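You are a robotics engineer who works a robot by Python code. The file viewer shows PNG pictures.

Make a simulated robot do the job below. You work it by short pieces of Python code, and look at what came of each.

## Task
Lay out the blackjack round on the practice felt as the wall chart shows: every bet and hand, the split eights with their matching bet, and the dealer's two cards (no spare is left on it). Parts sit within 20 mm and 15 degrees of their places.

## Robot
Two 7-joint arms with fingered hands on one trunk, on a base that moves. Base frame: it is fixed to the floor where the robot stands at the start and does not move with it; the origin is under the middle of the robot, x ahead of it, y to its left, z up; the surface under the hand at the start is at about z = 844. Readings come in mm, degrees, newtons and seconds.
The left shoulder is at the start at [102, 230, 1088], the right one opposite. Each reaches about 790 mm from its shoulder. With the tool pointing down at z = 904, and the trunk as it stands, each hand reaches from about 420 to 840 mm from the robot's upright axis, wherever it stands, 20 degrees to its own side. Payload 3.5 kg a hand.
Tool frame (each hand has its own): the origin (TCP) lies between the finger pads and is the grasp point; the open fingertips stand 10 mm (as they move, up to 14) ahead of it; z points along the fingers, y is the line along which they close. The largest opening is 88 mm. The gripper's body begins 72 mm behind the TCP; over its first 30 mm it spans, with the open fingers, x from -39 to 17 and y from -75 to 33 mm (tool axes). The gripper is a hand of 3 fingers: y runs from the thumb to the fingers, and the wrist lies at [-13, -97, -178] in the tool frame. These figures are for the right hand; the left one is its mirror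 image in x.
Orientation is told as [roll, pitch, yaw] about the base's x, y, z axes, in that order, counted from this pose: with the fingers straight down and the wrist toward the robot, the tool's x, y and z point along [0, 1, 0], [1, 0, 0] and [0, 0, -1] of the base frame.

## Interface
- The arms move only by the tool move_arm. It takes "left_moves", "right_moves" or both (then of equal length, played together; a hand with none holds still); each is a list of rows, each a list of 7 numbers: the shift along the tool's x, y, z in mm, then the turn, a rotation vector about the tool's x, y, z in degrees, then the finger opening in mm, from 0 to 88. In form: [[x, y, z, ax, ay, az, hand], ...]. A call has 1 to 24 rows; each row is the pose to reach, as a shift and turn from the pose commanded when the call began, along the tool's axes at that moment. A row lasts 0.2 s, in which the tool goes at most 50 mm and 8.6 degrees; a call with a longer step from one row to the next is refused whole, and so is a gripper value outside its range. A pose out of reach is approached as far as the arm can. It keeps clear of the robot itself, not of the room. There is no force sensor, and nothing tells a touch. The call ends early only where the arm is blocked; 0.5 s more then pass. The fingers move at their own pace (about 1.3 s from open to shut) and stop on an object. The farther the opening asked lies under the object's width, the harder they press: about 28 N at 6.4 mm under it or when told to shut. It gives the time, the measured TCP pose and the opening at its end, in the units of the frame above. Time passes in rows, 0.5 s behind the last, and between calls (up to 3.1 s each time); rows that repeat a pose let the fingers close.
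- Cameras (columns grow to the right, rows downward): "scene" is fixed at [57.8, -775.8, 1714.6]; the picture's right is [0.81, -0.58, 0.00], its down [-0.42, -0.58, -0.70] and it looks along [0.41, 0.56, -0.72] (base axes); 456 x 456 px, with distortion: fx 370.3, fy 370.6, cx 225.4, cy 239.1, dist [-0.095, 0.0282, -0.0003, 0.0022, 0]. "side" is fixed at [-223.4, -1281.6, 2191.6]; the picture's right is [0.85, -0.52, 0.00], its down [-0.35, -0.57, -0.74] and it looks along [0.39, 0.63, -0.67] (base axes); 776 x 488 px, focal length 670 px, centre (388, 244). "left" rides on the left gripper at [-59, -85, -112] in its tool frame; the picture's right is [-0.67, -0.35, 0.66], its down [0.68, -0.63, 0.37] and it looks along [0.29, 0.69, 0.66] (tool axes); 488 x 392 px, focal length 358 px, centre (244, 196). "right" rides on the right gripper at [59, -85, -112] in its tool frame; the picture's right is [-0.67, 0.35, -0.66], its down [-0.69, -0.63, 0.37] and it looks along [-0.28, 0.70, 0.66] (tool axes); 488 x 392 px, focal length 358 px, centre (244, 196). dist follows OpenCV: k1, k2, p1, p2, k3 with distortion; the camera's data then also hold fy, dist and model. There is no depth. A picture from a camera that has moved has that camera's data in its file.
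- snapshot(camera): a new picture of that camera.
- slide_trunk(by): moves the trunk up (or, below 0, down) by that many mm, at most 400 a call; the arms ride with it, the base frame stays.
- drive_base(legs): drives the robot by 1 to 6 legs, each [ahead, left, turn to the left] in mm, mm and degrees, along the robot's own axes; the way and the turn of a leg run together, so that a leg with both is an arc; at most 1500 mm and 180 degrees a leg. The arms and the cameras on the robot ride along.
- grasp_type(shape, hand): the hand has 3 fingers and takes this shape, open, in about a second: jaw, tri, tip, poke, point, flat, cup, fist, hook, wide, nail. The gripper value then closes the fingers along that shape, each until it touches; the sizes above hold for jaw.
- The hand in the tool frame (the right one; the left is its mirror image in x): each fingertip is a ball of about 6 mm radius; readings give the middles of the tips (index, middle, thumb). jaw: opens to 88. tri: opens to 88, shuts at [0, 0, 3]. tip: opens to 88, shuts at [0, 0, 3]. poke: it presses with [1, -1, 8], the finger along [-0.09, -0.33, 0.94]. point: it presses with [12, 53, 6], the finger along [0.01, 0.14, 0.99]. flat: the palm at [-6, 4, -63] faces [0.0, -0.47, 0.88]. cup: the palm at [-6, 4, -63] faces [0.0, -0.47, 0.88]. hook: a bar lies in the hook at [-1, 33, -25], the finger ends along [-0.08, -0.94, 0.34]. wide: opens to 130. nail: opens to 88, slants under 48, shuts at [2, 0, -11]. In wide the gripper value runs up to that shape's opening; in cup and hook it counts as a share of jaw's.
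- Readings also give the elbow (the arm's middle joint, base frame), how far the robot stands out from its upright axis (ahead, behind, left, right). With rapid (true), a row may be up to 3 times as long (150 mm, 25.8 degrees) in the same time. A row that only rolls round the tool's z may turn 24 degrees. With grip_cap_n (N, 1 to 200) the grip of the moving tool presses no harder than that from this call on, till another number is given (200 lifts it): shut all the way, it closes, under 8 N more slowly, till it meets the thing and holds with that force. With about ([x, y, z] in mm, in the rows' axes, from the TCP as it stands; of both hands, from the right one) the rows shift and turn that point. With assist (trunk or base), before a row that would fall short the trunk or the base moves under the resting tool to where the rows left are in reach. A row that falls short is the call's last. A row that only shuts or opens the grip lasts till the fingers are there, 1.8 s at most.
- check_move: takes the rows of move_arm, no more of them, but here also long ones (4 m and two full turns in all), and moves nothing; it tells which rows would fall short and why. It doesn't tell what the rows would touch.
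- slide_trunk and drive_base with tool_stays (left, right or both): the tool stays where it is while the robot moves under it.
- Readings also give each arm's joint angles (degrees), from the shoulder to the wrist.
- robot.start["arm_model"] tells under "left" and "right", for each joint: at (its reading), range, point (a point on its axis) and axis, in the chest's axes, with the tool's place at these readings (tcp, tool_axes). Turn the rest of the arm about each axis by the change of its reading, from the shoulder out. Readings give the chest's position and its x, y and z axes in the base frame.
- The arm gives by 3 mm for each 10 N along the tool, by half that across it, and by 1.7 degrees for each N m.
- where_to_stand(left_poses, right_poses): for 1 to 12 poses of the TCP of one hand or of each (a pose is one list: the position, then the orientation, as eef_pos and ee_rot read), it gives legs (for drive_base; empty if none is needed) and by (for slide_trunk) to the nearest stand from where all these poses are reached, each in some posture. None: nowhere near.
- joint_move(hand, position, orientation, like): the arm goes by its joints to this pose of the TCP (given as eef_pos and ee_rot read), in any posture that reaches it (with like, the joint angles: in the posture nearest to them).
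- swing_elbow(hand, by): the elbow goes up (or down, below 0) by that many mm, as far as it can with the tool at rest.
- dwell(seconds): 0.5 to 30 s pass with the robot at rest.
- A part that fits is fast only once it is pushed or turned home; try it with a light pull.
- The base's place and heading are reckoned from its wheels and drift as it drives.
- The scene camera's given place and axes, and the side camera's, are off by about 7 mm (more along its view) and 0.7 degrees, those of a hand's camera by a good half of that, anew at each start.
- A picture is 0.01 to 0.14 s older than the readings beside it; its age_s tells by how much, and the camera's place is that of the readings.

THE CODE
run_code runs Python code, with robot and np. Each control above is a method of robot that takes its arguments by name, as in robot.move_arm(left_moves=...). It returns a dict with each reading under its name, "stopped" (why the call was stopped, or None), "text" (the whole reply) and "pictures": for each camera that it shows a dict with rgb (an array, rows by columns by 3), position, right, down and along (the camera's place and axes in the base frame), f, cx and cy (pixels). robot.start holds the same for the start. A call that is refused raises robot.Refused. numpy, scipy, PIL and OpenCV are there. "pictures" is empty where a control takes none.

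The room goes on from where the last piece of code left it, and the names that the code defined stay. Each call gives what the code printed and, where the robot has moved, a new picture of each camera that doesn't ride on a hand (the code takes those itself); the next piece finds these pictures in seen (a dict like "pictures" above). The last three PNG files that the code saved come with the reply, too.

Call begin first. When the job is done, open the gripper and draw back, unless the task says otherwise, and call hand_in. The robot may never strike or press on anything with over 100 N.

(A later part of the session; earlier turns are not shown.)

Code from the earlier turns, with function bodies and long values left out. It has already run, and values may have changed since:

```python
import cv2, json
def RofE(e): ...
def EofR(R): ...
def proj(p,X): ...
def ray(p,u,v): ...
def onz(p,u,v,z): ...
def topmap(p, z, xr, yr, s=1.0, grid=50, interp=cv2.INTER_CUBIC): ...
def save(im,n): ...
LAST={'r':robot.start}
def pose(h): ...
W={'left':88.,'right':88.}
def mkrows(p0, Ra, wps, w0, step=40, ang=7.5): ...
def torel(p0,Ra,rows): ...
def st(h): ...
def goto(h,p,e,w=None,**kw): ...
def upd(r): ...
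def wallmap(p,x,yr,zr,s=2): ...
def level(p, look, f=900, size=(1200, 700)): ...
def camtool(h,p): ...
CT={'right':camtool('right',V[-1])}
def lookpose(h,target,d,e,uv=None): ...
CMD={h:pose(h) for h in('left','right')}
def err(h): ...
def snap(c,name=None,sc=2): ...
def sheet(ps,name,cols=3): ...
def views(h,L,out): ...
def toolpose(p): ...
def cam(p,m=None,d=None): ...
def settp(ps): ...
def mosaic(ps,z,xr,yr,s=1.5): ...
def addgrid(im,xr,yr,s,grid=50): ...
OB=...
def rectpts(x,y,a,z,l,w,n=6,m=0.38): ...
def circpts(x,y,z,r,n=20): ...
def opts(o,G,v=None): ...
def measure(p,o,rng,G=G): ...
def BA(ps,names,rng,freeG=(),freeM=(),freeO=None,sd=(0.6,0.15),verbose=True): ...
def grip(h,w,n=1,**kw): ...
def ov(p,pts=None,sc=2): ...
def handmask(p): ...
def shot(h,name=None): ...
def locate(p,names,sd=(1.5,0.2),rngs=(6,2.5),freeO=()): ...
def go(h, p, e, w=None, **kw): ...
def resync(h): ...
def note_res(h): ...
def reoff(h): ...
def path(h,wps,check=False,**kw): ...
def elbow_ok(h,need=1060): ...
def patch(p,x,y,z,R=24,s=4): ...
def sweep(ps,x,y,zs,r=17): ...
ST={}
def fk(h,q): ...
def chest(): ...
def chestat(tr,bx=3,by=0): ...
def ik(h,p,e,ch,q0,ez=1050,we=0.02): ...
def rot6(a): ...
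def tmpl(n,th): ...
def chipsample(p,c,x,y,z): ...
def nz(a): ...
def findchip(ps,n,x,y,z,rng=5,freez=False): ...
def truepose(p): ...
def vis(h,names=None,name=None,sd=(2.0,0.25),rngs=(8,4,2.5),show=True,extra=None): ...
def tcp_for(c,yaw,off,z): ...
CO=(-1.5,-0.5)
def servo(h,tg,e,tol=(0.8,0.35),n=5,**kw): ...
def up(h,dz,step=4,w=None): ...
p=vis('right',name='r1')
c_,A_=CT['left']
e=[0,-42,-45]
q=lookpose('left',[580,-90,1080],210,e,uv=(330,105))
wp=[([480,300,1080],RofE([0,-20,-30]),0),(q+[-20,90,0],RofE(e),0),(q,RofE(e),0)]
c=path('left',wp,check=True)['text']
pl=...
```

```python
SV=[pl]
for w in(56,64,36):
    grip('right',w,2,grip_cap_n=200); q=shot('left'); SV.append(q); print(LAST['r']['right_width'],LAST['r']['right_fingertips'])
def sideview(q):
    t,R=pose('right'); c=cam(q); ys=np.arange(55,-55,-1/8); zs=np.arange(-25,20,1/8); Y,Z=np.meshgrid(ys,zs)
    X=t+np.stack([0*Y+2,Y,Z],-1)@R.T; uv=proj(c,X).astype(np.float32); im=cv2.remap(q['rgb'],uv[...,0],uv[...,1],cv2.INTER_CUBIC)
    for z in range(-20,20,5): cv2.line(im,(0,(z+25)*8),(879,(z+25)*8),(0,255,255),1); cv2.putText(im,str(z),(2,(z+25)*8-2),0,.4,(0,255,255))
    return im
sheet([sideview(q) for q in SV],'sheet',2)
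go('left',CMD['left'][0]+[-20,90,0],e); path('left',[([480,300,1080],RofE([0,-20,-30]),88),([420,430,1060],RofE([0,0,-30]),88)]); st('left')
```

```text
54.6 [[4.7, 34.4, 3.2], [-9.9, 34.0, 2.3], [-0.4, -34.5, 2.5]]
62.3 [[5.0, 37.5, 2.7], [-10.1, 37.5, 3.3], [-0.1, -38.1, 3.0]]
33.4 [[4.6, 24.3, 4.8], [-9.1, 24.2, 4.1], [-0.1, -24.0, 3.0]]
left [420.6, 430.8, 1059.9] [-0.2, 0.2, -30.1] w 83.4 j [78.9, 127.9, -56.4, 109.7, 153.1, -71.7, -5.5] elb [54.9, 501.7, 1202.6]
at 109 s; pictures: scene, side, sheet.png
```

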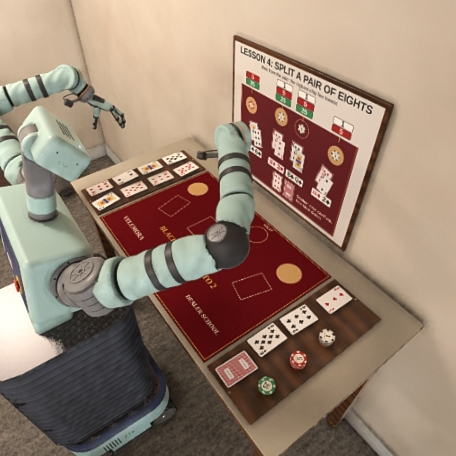

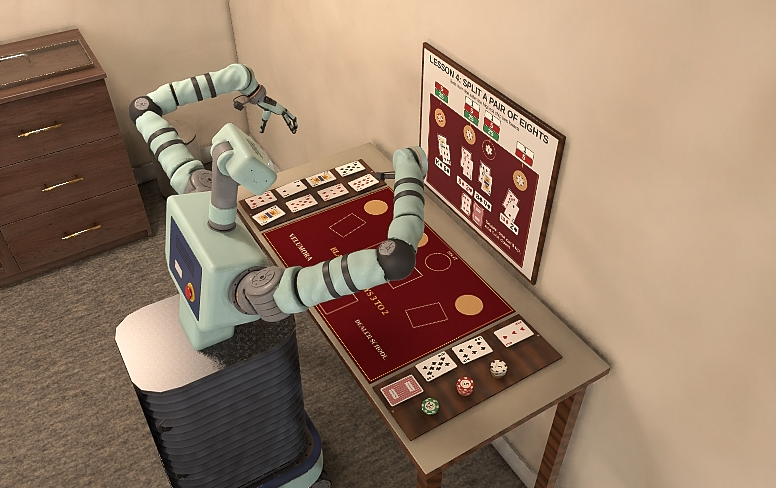

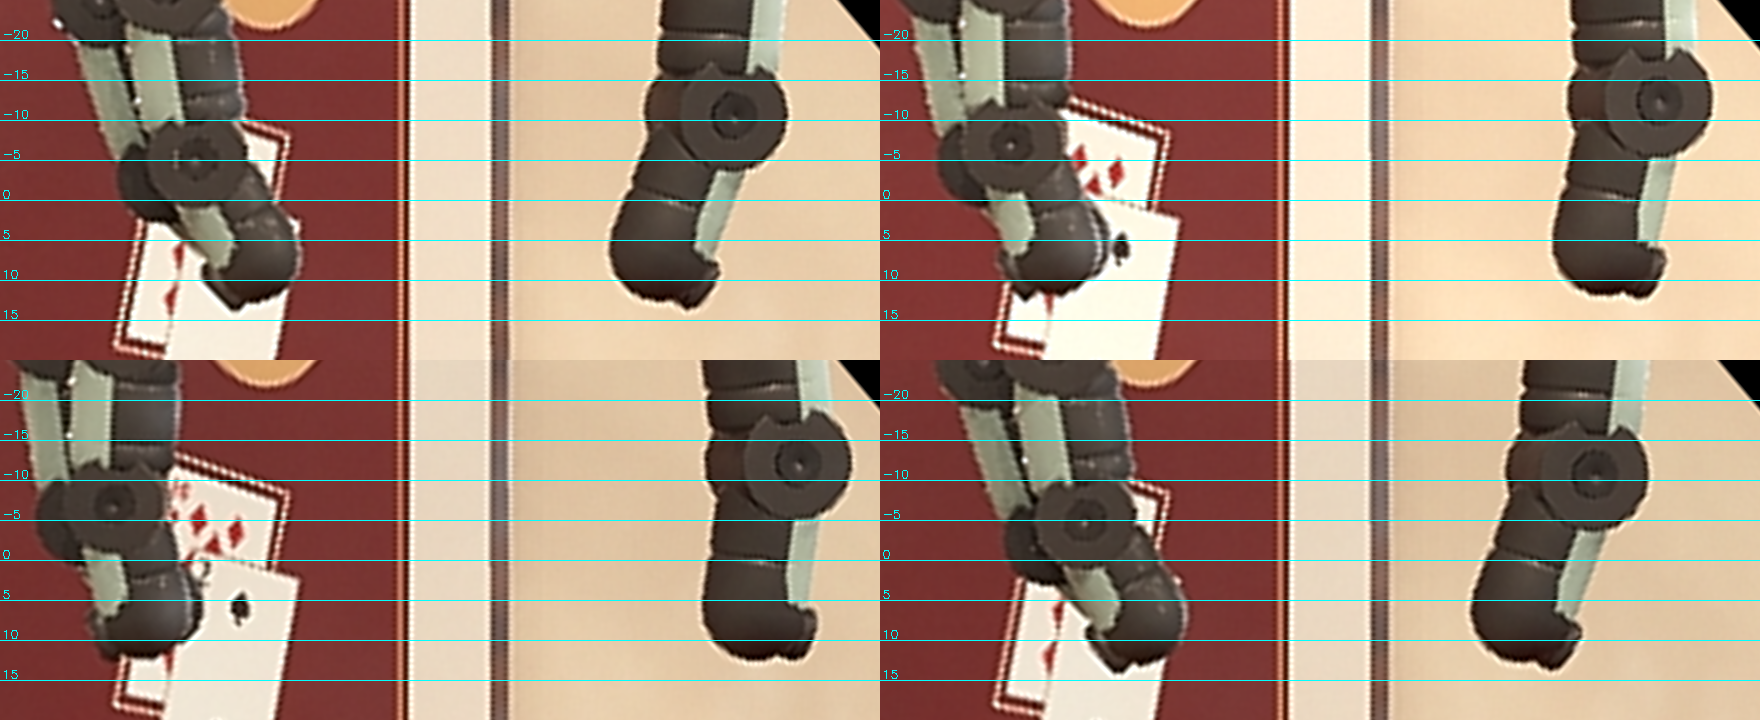

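```python
go('right',[500,-300,1020],[0,0,30],63); go('right',[400,-480,960],[0,0,20]); elbow_ok('right',1100); st('right')
tg=tcp_for([341.8,-550.3],20,CO,869.75+2.4-1.7)
go('right',tg+[0,0,45],[0,0,20]); p=vis('right'); print(findchip(p,'g',*ST['g_top']))
go('right',tg+[0,0,16],[0,0,20],step=15); p=vis('right')
go('right',tg+[0,0,3],[0,0,20],step=6); p=vis('right')
p=servo('right',tg,[0,0,20]); ims=[p['rgb']]
for w in(46,41):
    r=grip('right',w,2,grip_cap_n=2); print(r['right_width'],r['right_fingertips']); p=vis('right'); ims.append(p['rgb']); print(findchip(p,'g',340,-552,869.75))
r=grip('right',30,2,grip_cap_n=2); print(r['right_width'],r['right_fingertips']); p=vis('right'); ims.append(p['rgb']); print(findchip(p,'g',340,-552,869.75))
sheet([cv2.resize(i[190:380,140:330],None,fx=4,fy=4,interpolation=cv2.INTER_CUBIC) for i in ims],'sheet',2)
```

```text
right [401.1, -479.9, 959.1] [0.0, -0.5, 19.9] w 62.7 j [103.2, 132.6, -95.0, 115.8, 133.2, -56.8, -7.4] elb [21.7, -514.4, 1156.5]
vis [ 342.29 -547.87  916.24] [-0.05 -0.48 19.94] read [ 341.2 -548.6  914.5] n 83 med 0.09 sd [0.23 0.18 0.49] w 62.7
(array([ 337.14007635, -553.57088505,  869.8       ]), np.float64(0.986), np.float64(0.8))
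vis [ 342.06 -549.42  886.34] [ 0.16  0.27 19.94] read [ 341.3 -549.   885.4] n 69 med 0.1 sd [0.26 0.11 0.49] w 62.7
vis [ 341.71 -548.6   873.41] [-0.06  0.02 19.98] read [ 342.  -548.   871.8] n 61 med 0.07 sd [0.27 0.09 0.47] w 62.7
vis [ 341.42 -548.75  870.02] [-0.1  -0.   19.95] read [ 339.9 -547.9  868.8] n 55 med 0.07 sd [0.29 0.09 0.47] w 62.7
vis [ 341.36 -548.54  870.18] [-0.09  0.02 19.96] read [ 339.9 -547.8  868.9] n 55 med 0.06 sd [0.28 0.09 0.47] w 62.7
46.5 [[5.4, 29.0, 3.9], [-9.5, 29.0, 2.8], [-0.1, -29.6, 1.7]]
vis [ 341.33 -548.59  870.23] [-0.14  0.04 19.96] read [ 339.9 -547.8  868.9] n 55 med 0.05 sd [0.28 0.09 0.47] w 46.5
(array([ 339.90074892, -552.8805343 ,  869.75      ]), np.float64(0.973), np.float64(0.55))
40.9 [[4.9, 26.3, 4.4], [-10.1, 26.5, 3.7], [0.6, -26.5, 3.0]]
vis [ 341.32 -548.6   870.23] [-0.16  0.03 19.95] read [ 339.9 -547.9  868.9] n 55 med 0.05 sd [0.28 0.09 0.47] w 40.9
(array([ 341.92811391, -552.19309928,  869.75      ]), np.float64(0.974), np.float64(0.42))
33.7 [[5.0, 23.0, 3.8], [-11.0, 23.6, 3.2], [0.2, -24.0, 3.2]]
vis [ 341.23 -548.56  870.42] [-0.16  0.06 19.95] read [ 339.8 -547.8  869. ] n 55 med 0.05 sd [0.28 0.09 0.47] w 33.7
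(array([ 342.58415213, -552.10059494,  869.75      ]), np.float64(0.974), np.float64(0.32))
at 119 s; pictures: scene, side, sheet.png
```

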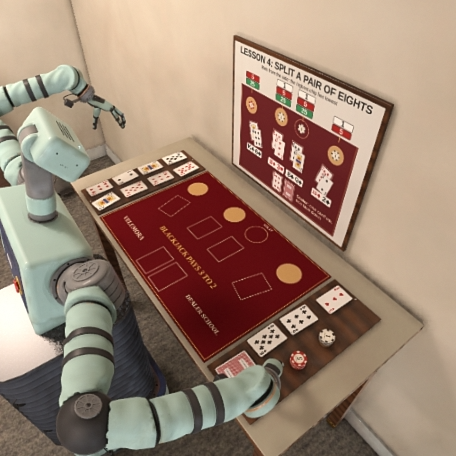

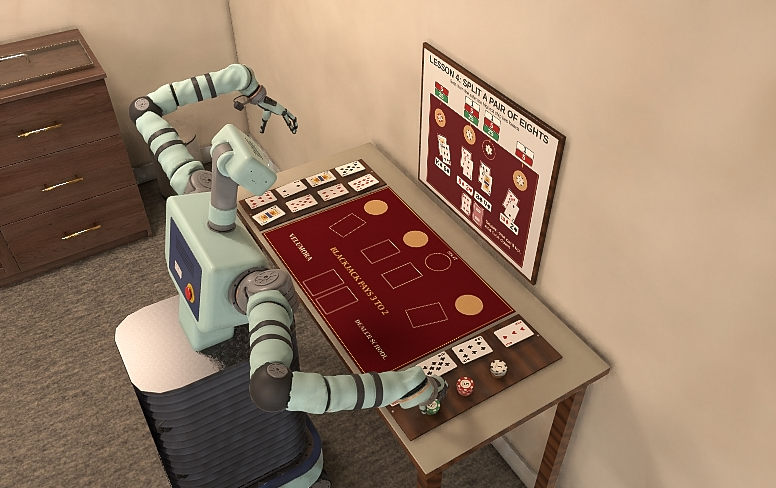

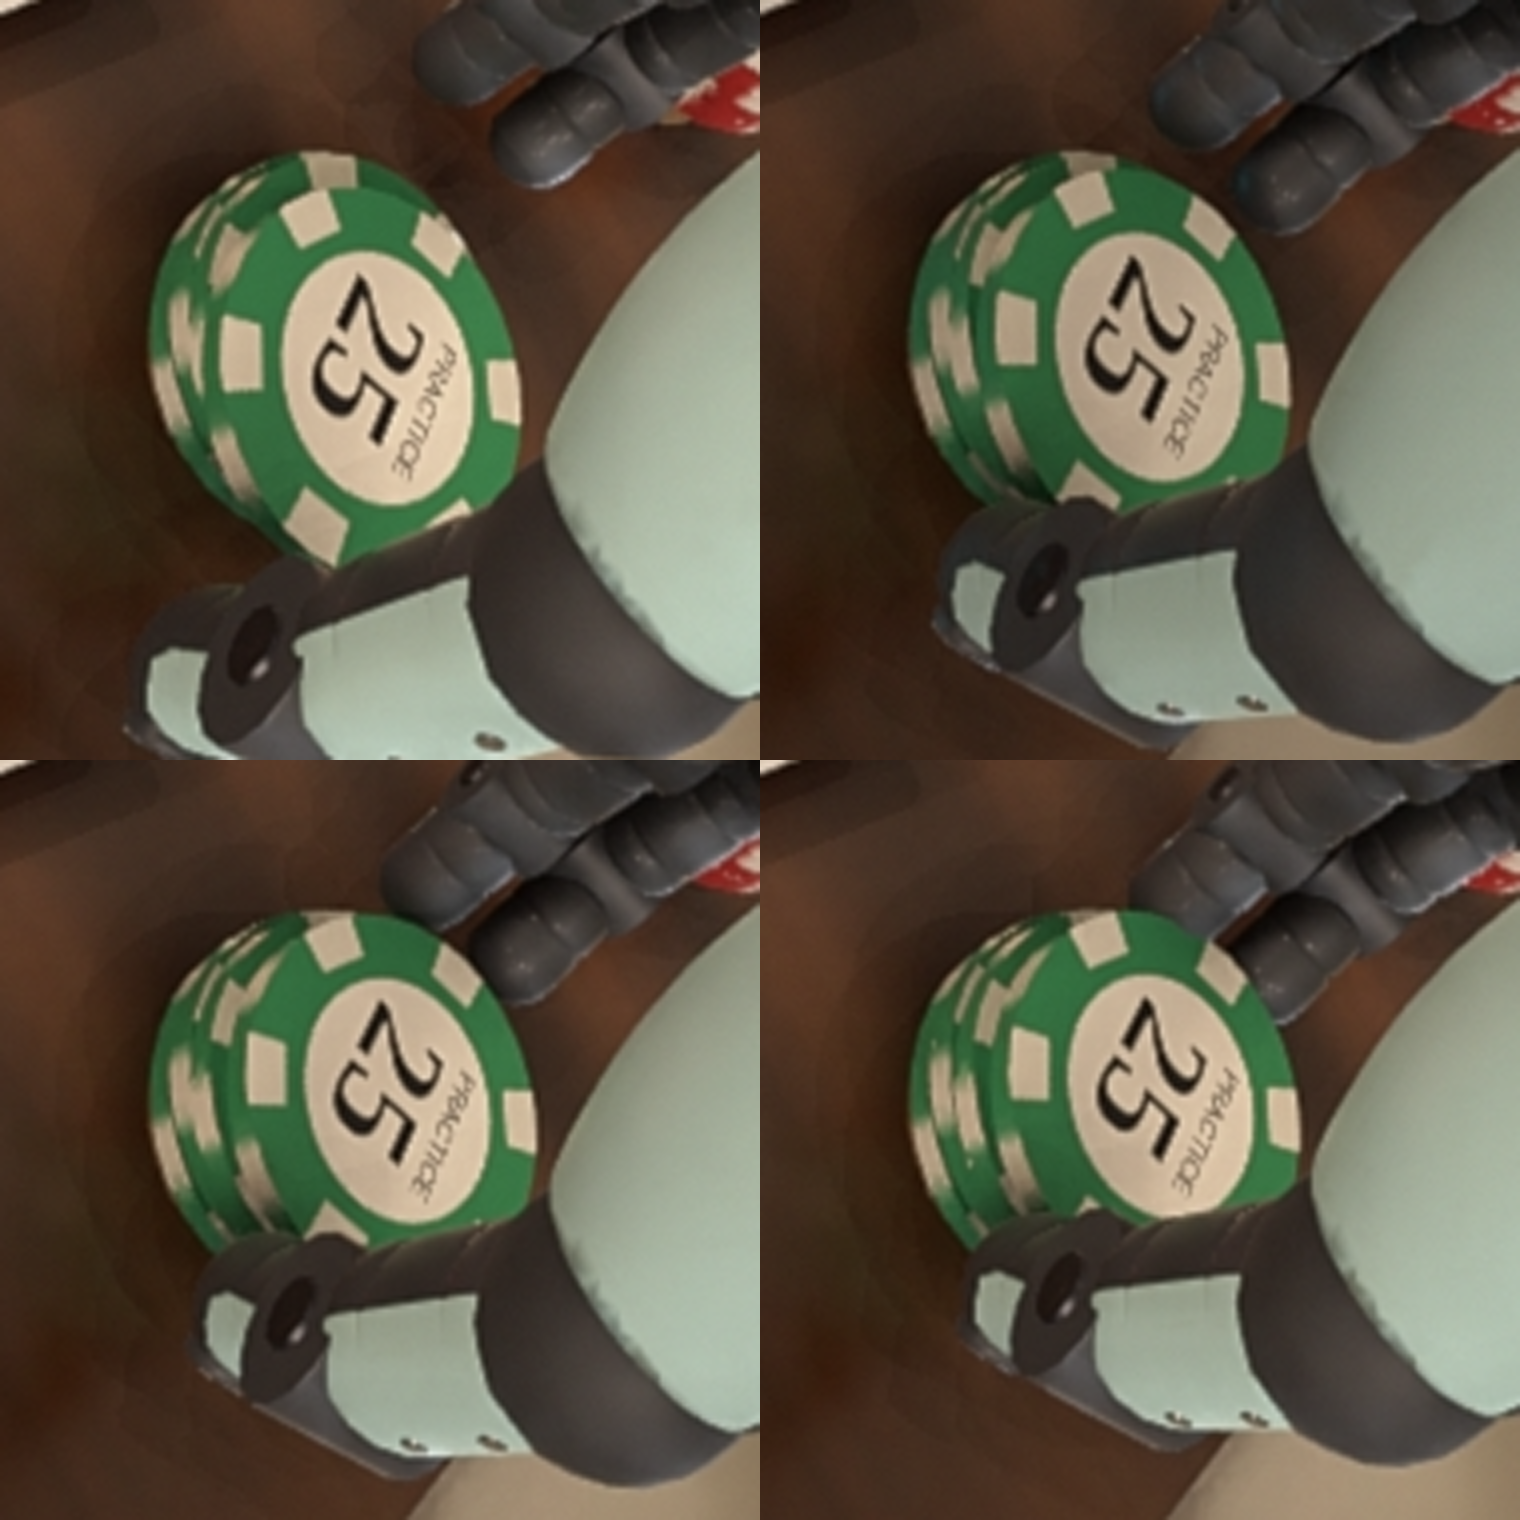

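```python
def crop(p,s=4): return cv2.resize(p['rgb'][190:380,140:330] if p['hand']=='right' else p['rgb'][190:380,158:348],None,fx=s,fy=s,interpolation=cv2.INTER_CUBIC)
ims=[]
r=up('right',3,1.5); print(r['right_width'],r['right_fingertips']); p=vis('right'); ims.append(crop(p))
r=up('right',5,2.5); print(r['right_width'],r['right_fingertips']); p=vis('right'); ims.append(crop(p))
sheet(ims,'sheet',2)
```

```text
32.3 [[5.1, 21.7, 4.2], [-11.0, 23.6, 3.2], [0.2, -24.0, 3.2]]
vis [ 341.67 -548.7   873.42] [-0.14  0.07 19.96] read [ 340.3 -549.2  872.7] n 61 med 0.06 sd [0.27 0.09 0.47] w 32.3
32.3 [[5.1, 21.7, 4.2], [-11.0, 23.6, 3.2], [0.2, -24.0, 3.2]]
vis [ 341.49 -548.55  878.39] [-0.17  0.07 19.95] read [ 341.8 -548.1  877.8] n 62 med 0.05 sd [0.27 0.1  0.47] w 32.3
at 121 s; pictures: scene, side, sheet.png
```

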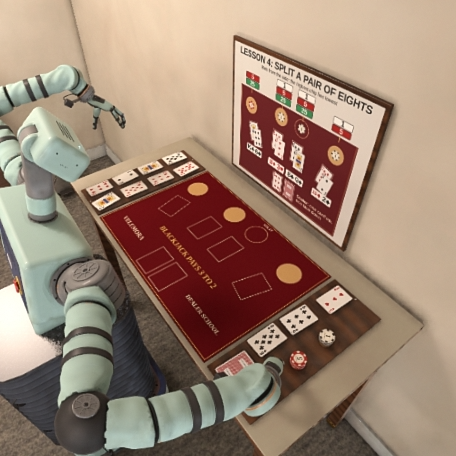

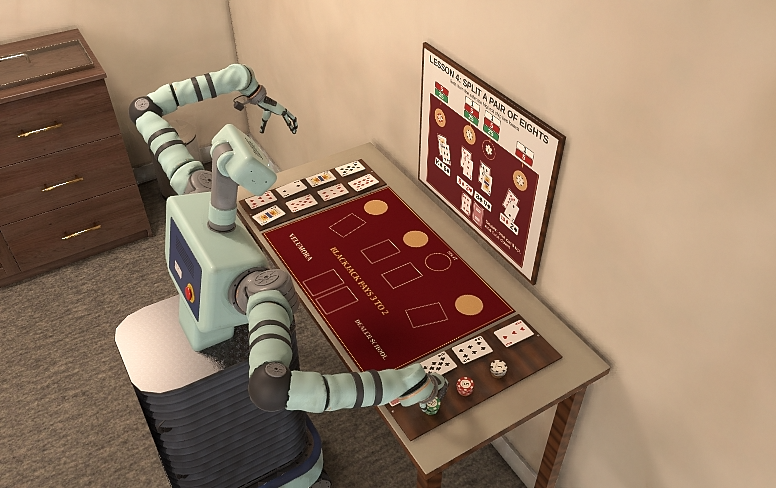

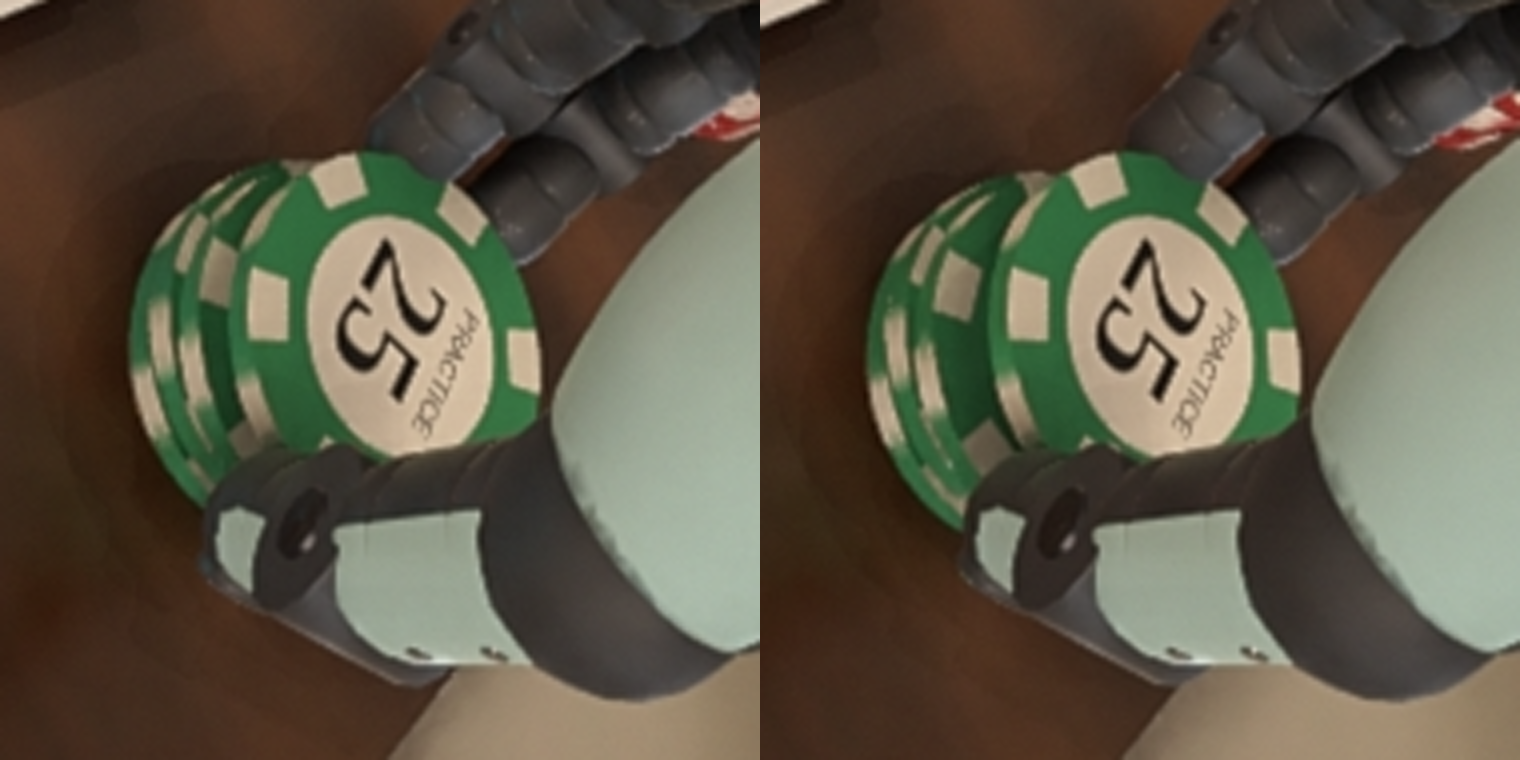

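```python
def heldmask(p,r=24,zt=0.7):
    t,R=p['tp']; c=cam(p); a=np.linspace(0,2*np.pi,24); m=np.zeros((392,488),np.uint8)
    X=np.vstack([t+np.stack([r*np.cos(a)-2,r*np.sin(a),0*a+z],1)@R.T for z in(zt-1,zt+5)])
    cv2.fillConvexPoly(m,cv2.convexHull(proj(c,X).astype(np.int32)),1); return m
r=up('right',62,10); p=vis('right',name='r1',extra=heldmask); print(findchip(p,'g',*ST['g'][:2],866.4,freez=True))
path('right',[([470,-350,960],RofE([0,0,25]),W['right']),([560,-50,950],RofE([0,0,40]),W['right']),([619,176,930],RofE([0,0,40]),W['right'])],step=28); st('right')
p=vis('right',name='r2',extra=heldmask)
```

```text
vis [ 342.12 -548.36  940.08] [-0.22 -0.02 19.92] read [ 341.3 -547.6  939.3] n 92 med 0.11 sd [0.21 0.2  0.48] w 32.3
(array([ 341.85481123, -550.56774561,  866.43907158]), np.float64(0.984), np.float64(1.0))
right [618.8, 175.4, 929.0] [0.3, 0.3, 40.3] w 32.2 j [114.2, 11.0, -81.4, 49.7, 102.9, -63.3, 44.3] elb [391.6, -135.7, 1112.4]
vis [617.   176.17 929.59] [ 0.12  0.46 40.04] read [618.8 175.4 929. ] n 12 med 0.05 sd [0.37 0.36 0.65] w 32.2
at 130 s; pictures: scene, side, r1.png, r2.png
```

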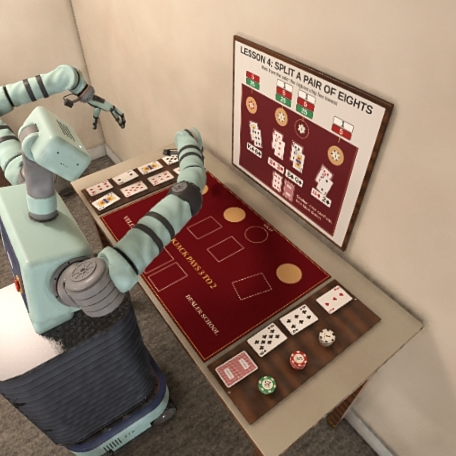

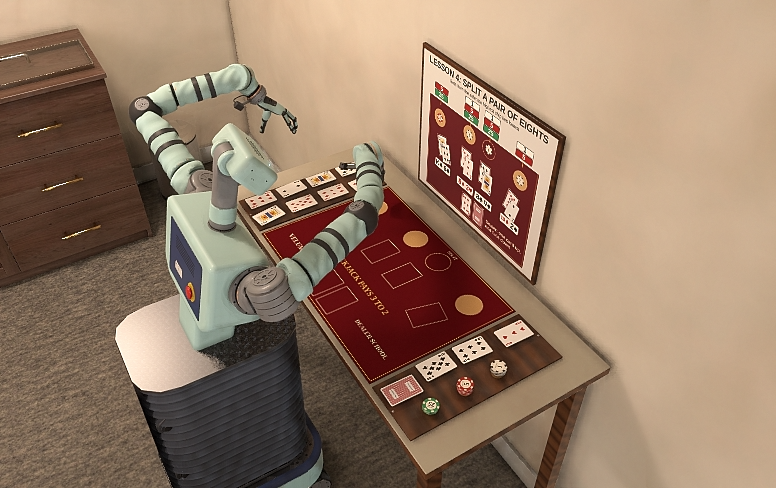

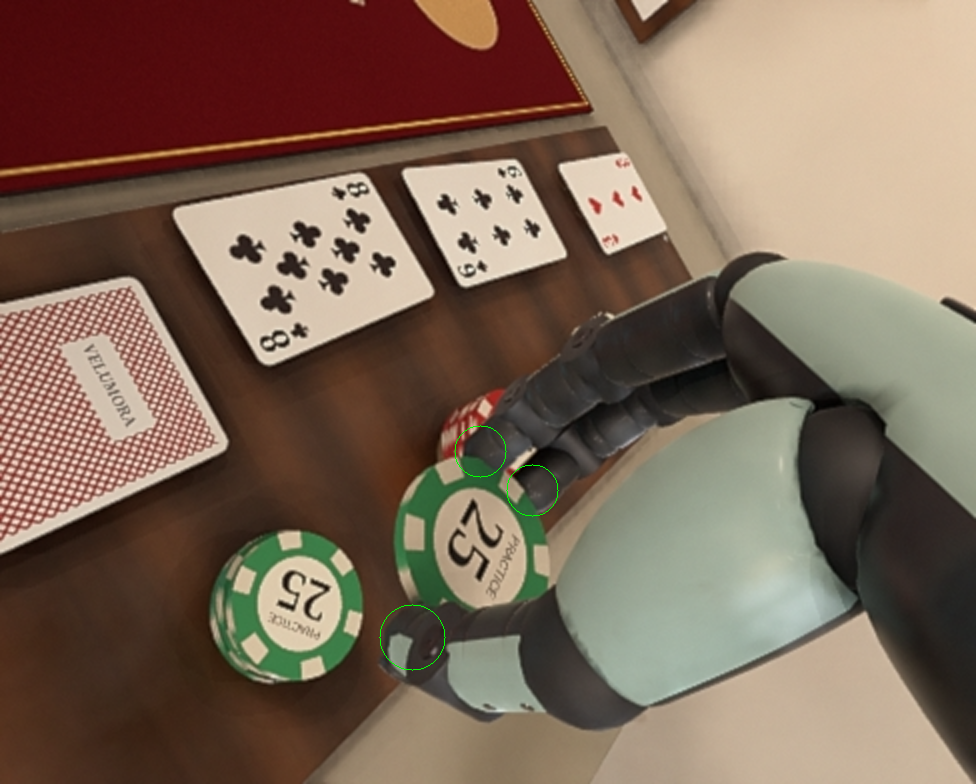

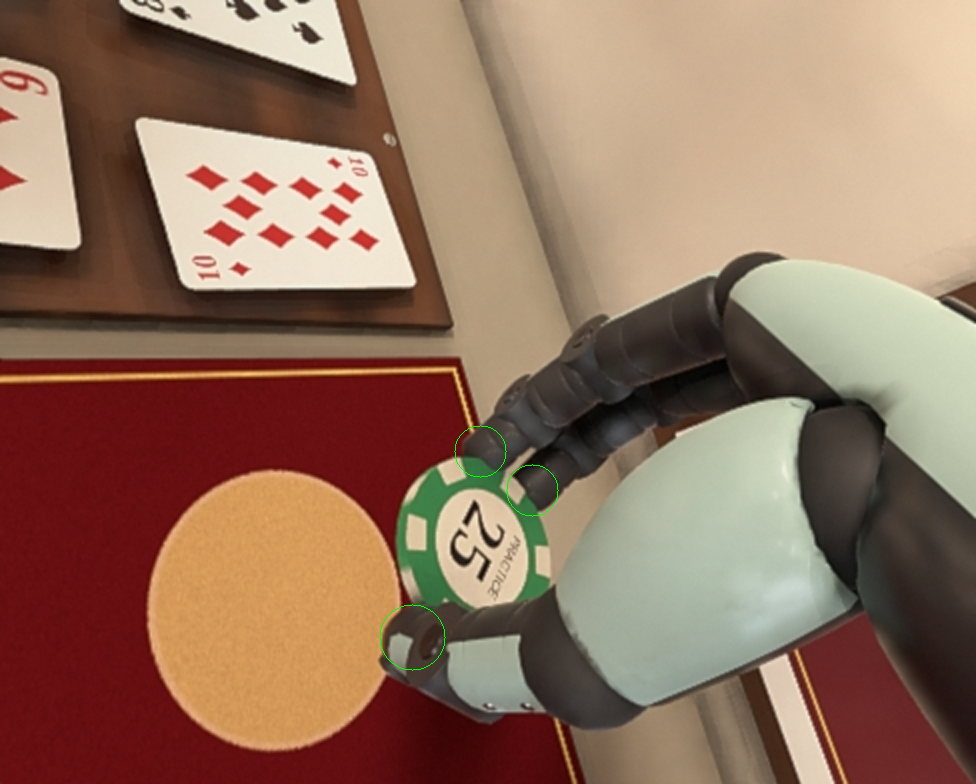

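```python
ST['g']=[341.85,-550.57,866.42]
def inhand(p,n):
    t,R=truepose(p); c0=t+R@np.array([-2,0,0.6]); q=dict(p); q['mask']=handmask(p); c,s,f=findchip(q,n,*c0,rng=3)
    o=R.T@(c-t); print('in hand',o.round(1),s,f); return o
o=inhand(p,'g')
tg=tcp_for(OB['B1']['v'],40,o,856.2)
go('right',tg+[0,0,20],[0,0,40],step=20); p=vis('right',extra=heldmask)
go('right',tg+[0,0,3],[0,0,40],step=8); p=vis('right',extra=heldmask); o=inhand(p,'g')
go('right',tg,[0,0,40],step=3); p=vis('right',extra=heldmask); ims=[crop(p)]
r=grip('right',52,2); print(r['right_width']); p=shot('right'); ims.append(crop(p))
up('right',12,6); up('right',50,20); p=vis('right',name='r1'); print(findchip(p,'g',*OB['B1']['v'],848.85,rng=8,freez=True))
sheet(ims,'sheet',2)
```

```text
in hand [-4.2 -0.   0.6] 0.984 0.37
vis [615.27 179.74 876.8 ] [ 2.e-02 -1.e-02  4.e+01] read [618.9 179.4 874.7] n 9 med 0.08 sd [0.39 0.2  0.82] w 32.2
vis [617.24 179.76 857.27] [ 0.04 -0.11 39.94] read [618.5 179.3 858.1] n 11 med 0.12 sd [0.13 0.13 0.37] w 32.2
in hand [-4.2 -0.   0.6] 0.987 0.33
vis [616.09 178.53 855.66] [ 0.04 -0.12 39.96] read [618.2 178.2 855.7] n 11 med 0.12 sd [0.14 0.13 0.37] w 32.2
55.1
vis [616.22 177.68 919.64] [ 0.07 -0.12 39.95] read [618.9 176.3 918.5] n 15 med 0.07 sd [0.28 0.32 0.48] w 54.6
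(array([616.9416565 , 175.35900359, 849.63833407]), np.float64(0.985), np.float64(0.98))
at 136 s; pictures: scene, side, r1.png, sheet.png
```

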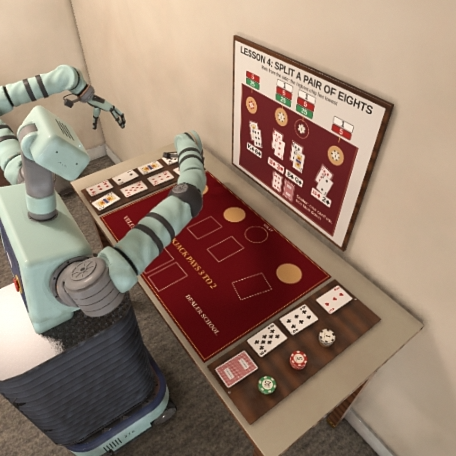

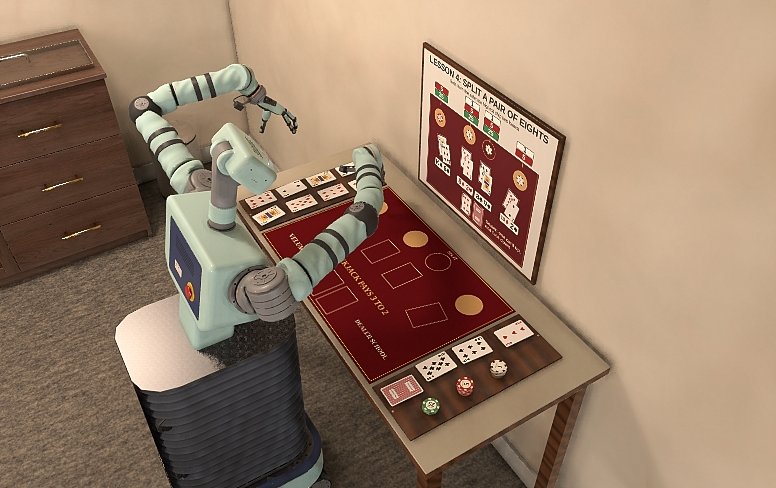

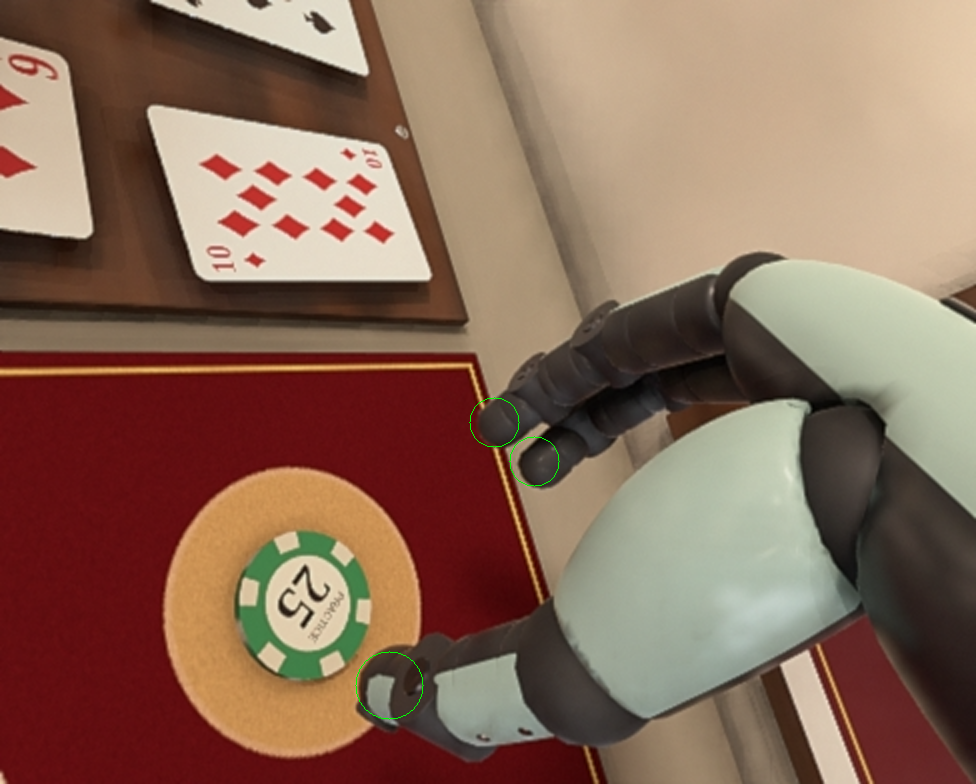

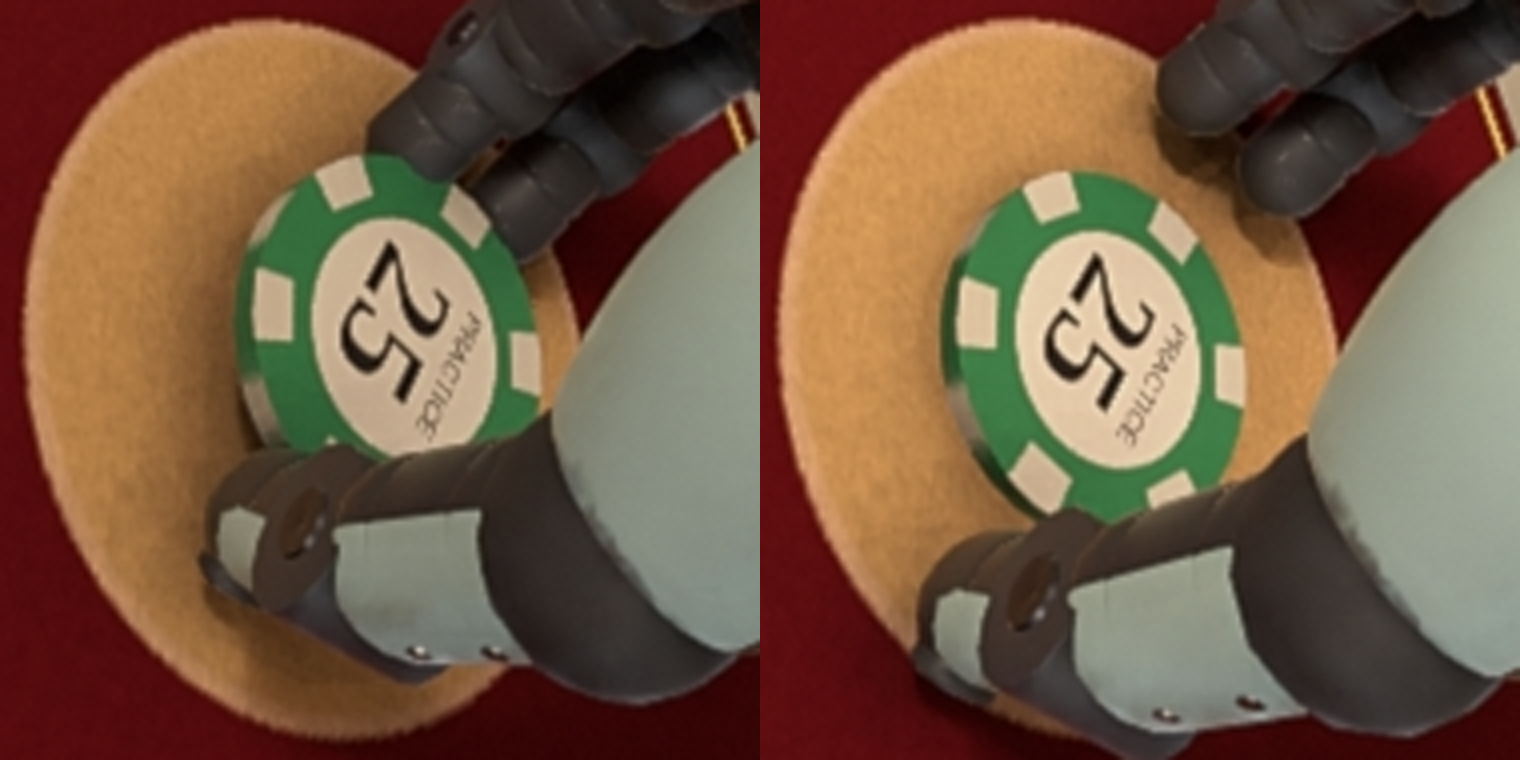

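```python
TH=3.33
BET={'B1':[np.array([617.4,175.3,845.5+TH])],'B2':[],'BS':[],'B3':[]}
BYAW={'B1':40,'B2':30,'BS':20,'B3':20}
def pickchip(n,yaw=20):
    h='right'; e=[0,0,yaw]; c=np.array(ST[n]); tg=tcp_for(c,yaw,(-2,-0.3),c[2]+0.5)
    t=CMD[h][0]
    if t[2]<935: up(h,945-t[2],25)
    go(h,[tg[0],tg[1],945],e,54); elbow_ok(h,1090)
    go(h,tg+[0,0,45],e,step=25); p=vis(h,show=False); c2,s,f=findchip(p,n,*c); print('stack',n,c2.round(1),s,f)
    assert s>0.9 and np.hypot(*(c2-c)[:2])<4
    tg=tcp_for(c2,yaw,(-2,-0.3),c[2]+0.5)
    go(h,tg+[0,0,15],e,step=15); vis(h,show=False)
    go(h,tg+[0,0,3],e,step=6); vis(h,show=False)
    p=servo(h,tg,e,tol=(0.8,0.3),show=False); print('at',(truepose(p)[0]-tg).round(2),'elbow',LAST['r']['right_elbow'][2])
    grip(h,43,1,grip_cap_n=2); r=grip(h,30,2,grip_cap_n=2); w0=r['right_width']; ims=[crop(shot(h),3)]
    up(h,3,1.5); r=up(h,5,2.5); ims.append(crop(shot(h),3)); print('widths',w0,r['right_width'])
    sheet(ims,'sheet',2)
    assert r['right_width']>31
    up(h,62,12); p=vis(h,extra=heldmask,show=False,name='r1'); c3,s,f=findchip(p,n,c[0],c[1],c[2]-TH,freez=True); print('rest',c3.round(1),s,f,'dz',round(c3[2]-c[2],2))
    inhand(p,n)
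    assert abs(c3[2]-(c[2]-TH))<1.4 and s>0.9
    ST[n]=list(findchip(p,n,c3[0],c3[1],c[2]-TH,rng=1)[0])
def placechip(n,b,below=None):
    h='right'; yaw=BYAW[b]; e=[0,0,yaw]; k=len(BET[b]); xy=np.array(OB[b]['v'][:2]); z=max(856.0,845.5+k*TH+3.95+1.6)
    go(h,[xy[0],xy[1],940],e,step=28); elbow_ok(h,1070)
    go(h,[xy[0],xy[1],925],e,step=28); p=vis(h,extra=heldmask,show=False); o=inhand(p,n)
    if k:
        c,s,f=findchip(p,below,*BET[b][-1],rng=5); print('below',c.round(1),s,f); assert s>0.9; xy=(c[:2]*2+xy)/3
    tg=tcp_for(xy,yaw,o,z)
    go(h,tg+[0,0,20],e,step=20); vis(h,extra=heldmask,show=False)
    go(h,tg+[0,0,4],e,step=8); vis(h,extra=heldmask,show=False)
    p=servo(h,tg,e,tol=(1.5,0.7),n=3,extra=heldmask,show=False); print('at',(truepose(p)[0]-tg).round(2),'elbow',LAST['r']['right_elbow'][2])
    grip(h,52,2); up(h,12,6); up(h,55,20); p=vis(h,name='r2',show=False); c,s,f=findchip(p,n,*xy,845.5+(k+1)*TH,rng=8,freez=True)
    c2=findchip(p,n,c[0],c[1],845.5+(k+1)*TH,rng=1)[0]
    print('placed',n,b,c.round(1),s,f,'off centre',(c2[:2]-OB[b]['v'][:2]).round(1)); BET[b].append(c2)
pickchip('r')
```

```text
stack r [ 441.6 -549.1  876.4] 0.995 0.8
at [ 0.15 -0.06  0.17] elbow 1159.5
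widths 32.9 33.6
rest [ 441.7 -548.8  872.9] 0.993 1.0 dz -3.48
in hand [-2.6 -0.6  0.6] 0.966 0.36
at 151 s; pictures: scene, side, sheet.png, r1.png
```

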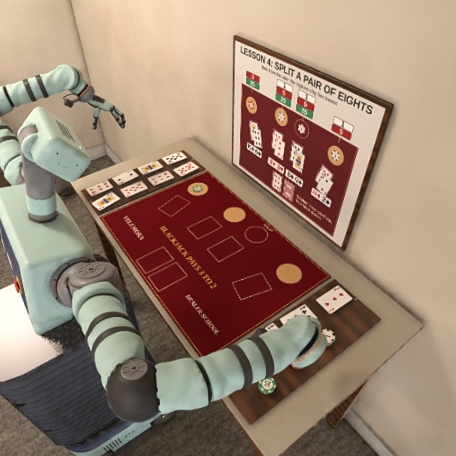

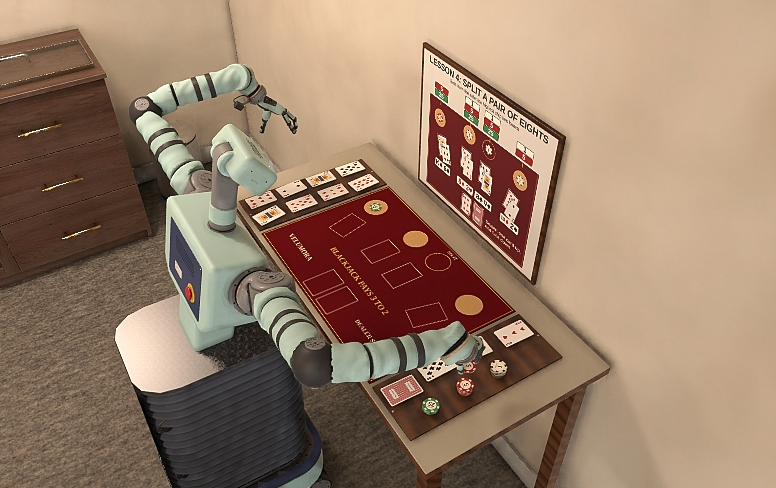

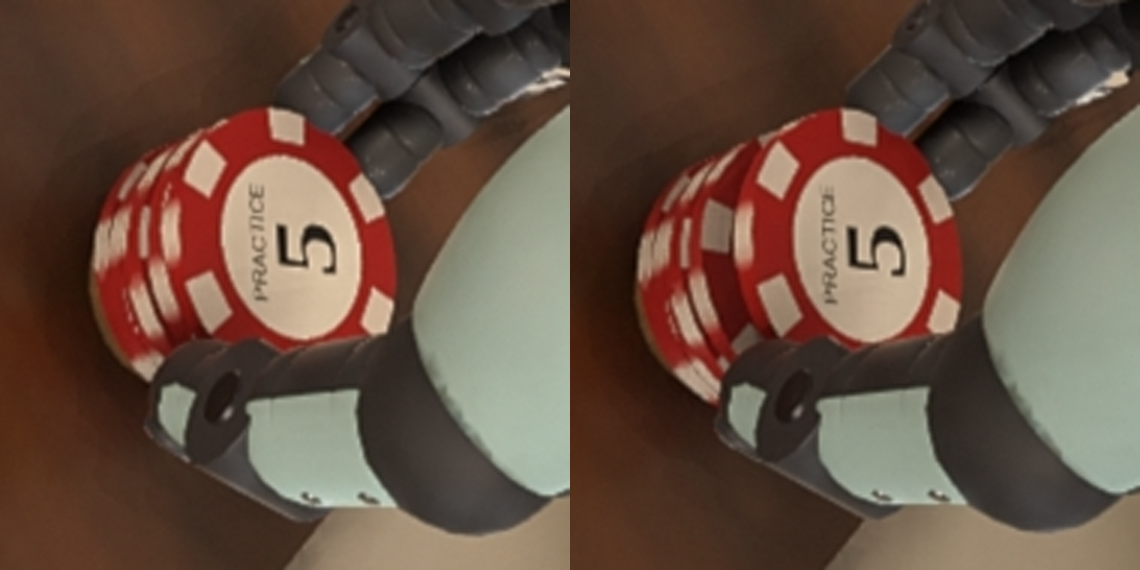

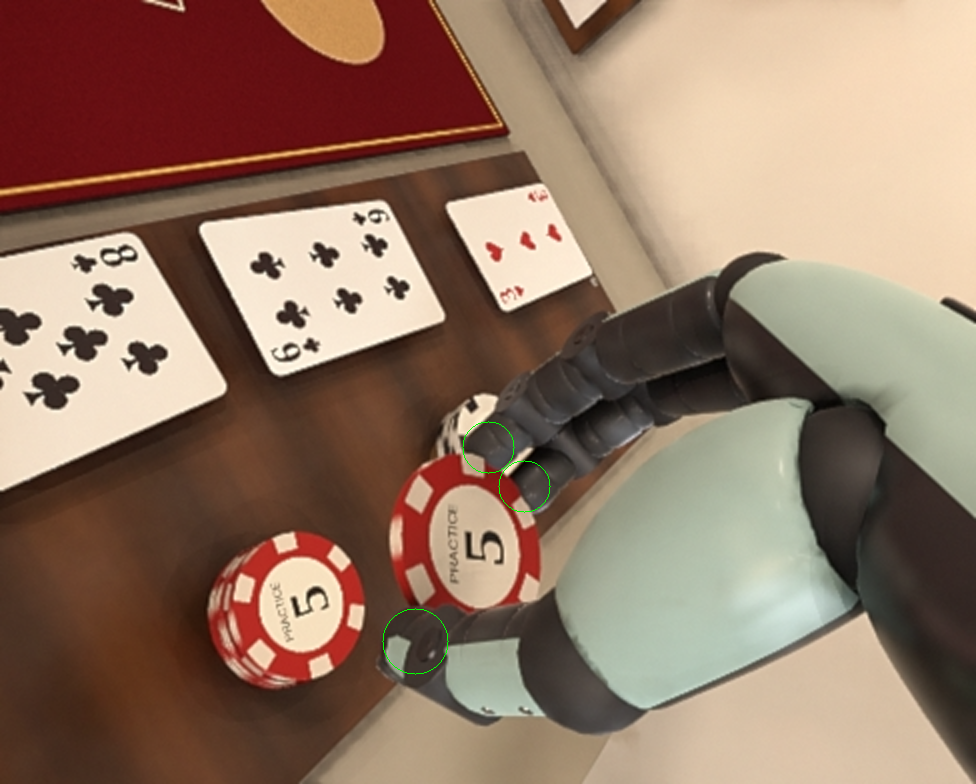

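```python
placechip('r','B1','g')
pickchip('g')
```

```text
in hand [-2.9 -0.4  0.6] 0.952 0.45
below [617.5 175.4 848.8] 0.982 1.0
at [ 0.01 -0.42  0.19] elbow 1074.0
placed r B1 [616.7 174.8 852.6] 0.992 0.99 off centre [-2.1 -1. ]
stack g [ 341.8 -550.6  866.4] 0.988 0.83
at [-0.11  0.75 -0.  ] elbow 1122.5
widths 34.9 33.8
rest [ 340.2 -549.9  863.2] 0.985 1.0 dz -3.25
in hand [-2.9 -0.6  0.6] 0.941 0.31
at 180 s; pictures: scene, side, r2.png, sheet.png, r1.png
```

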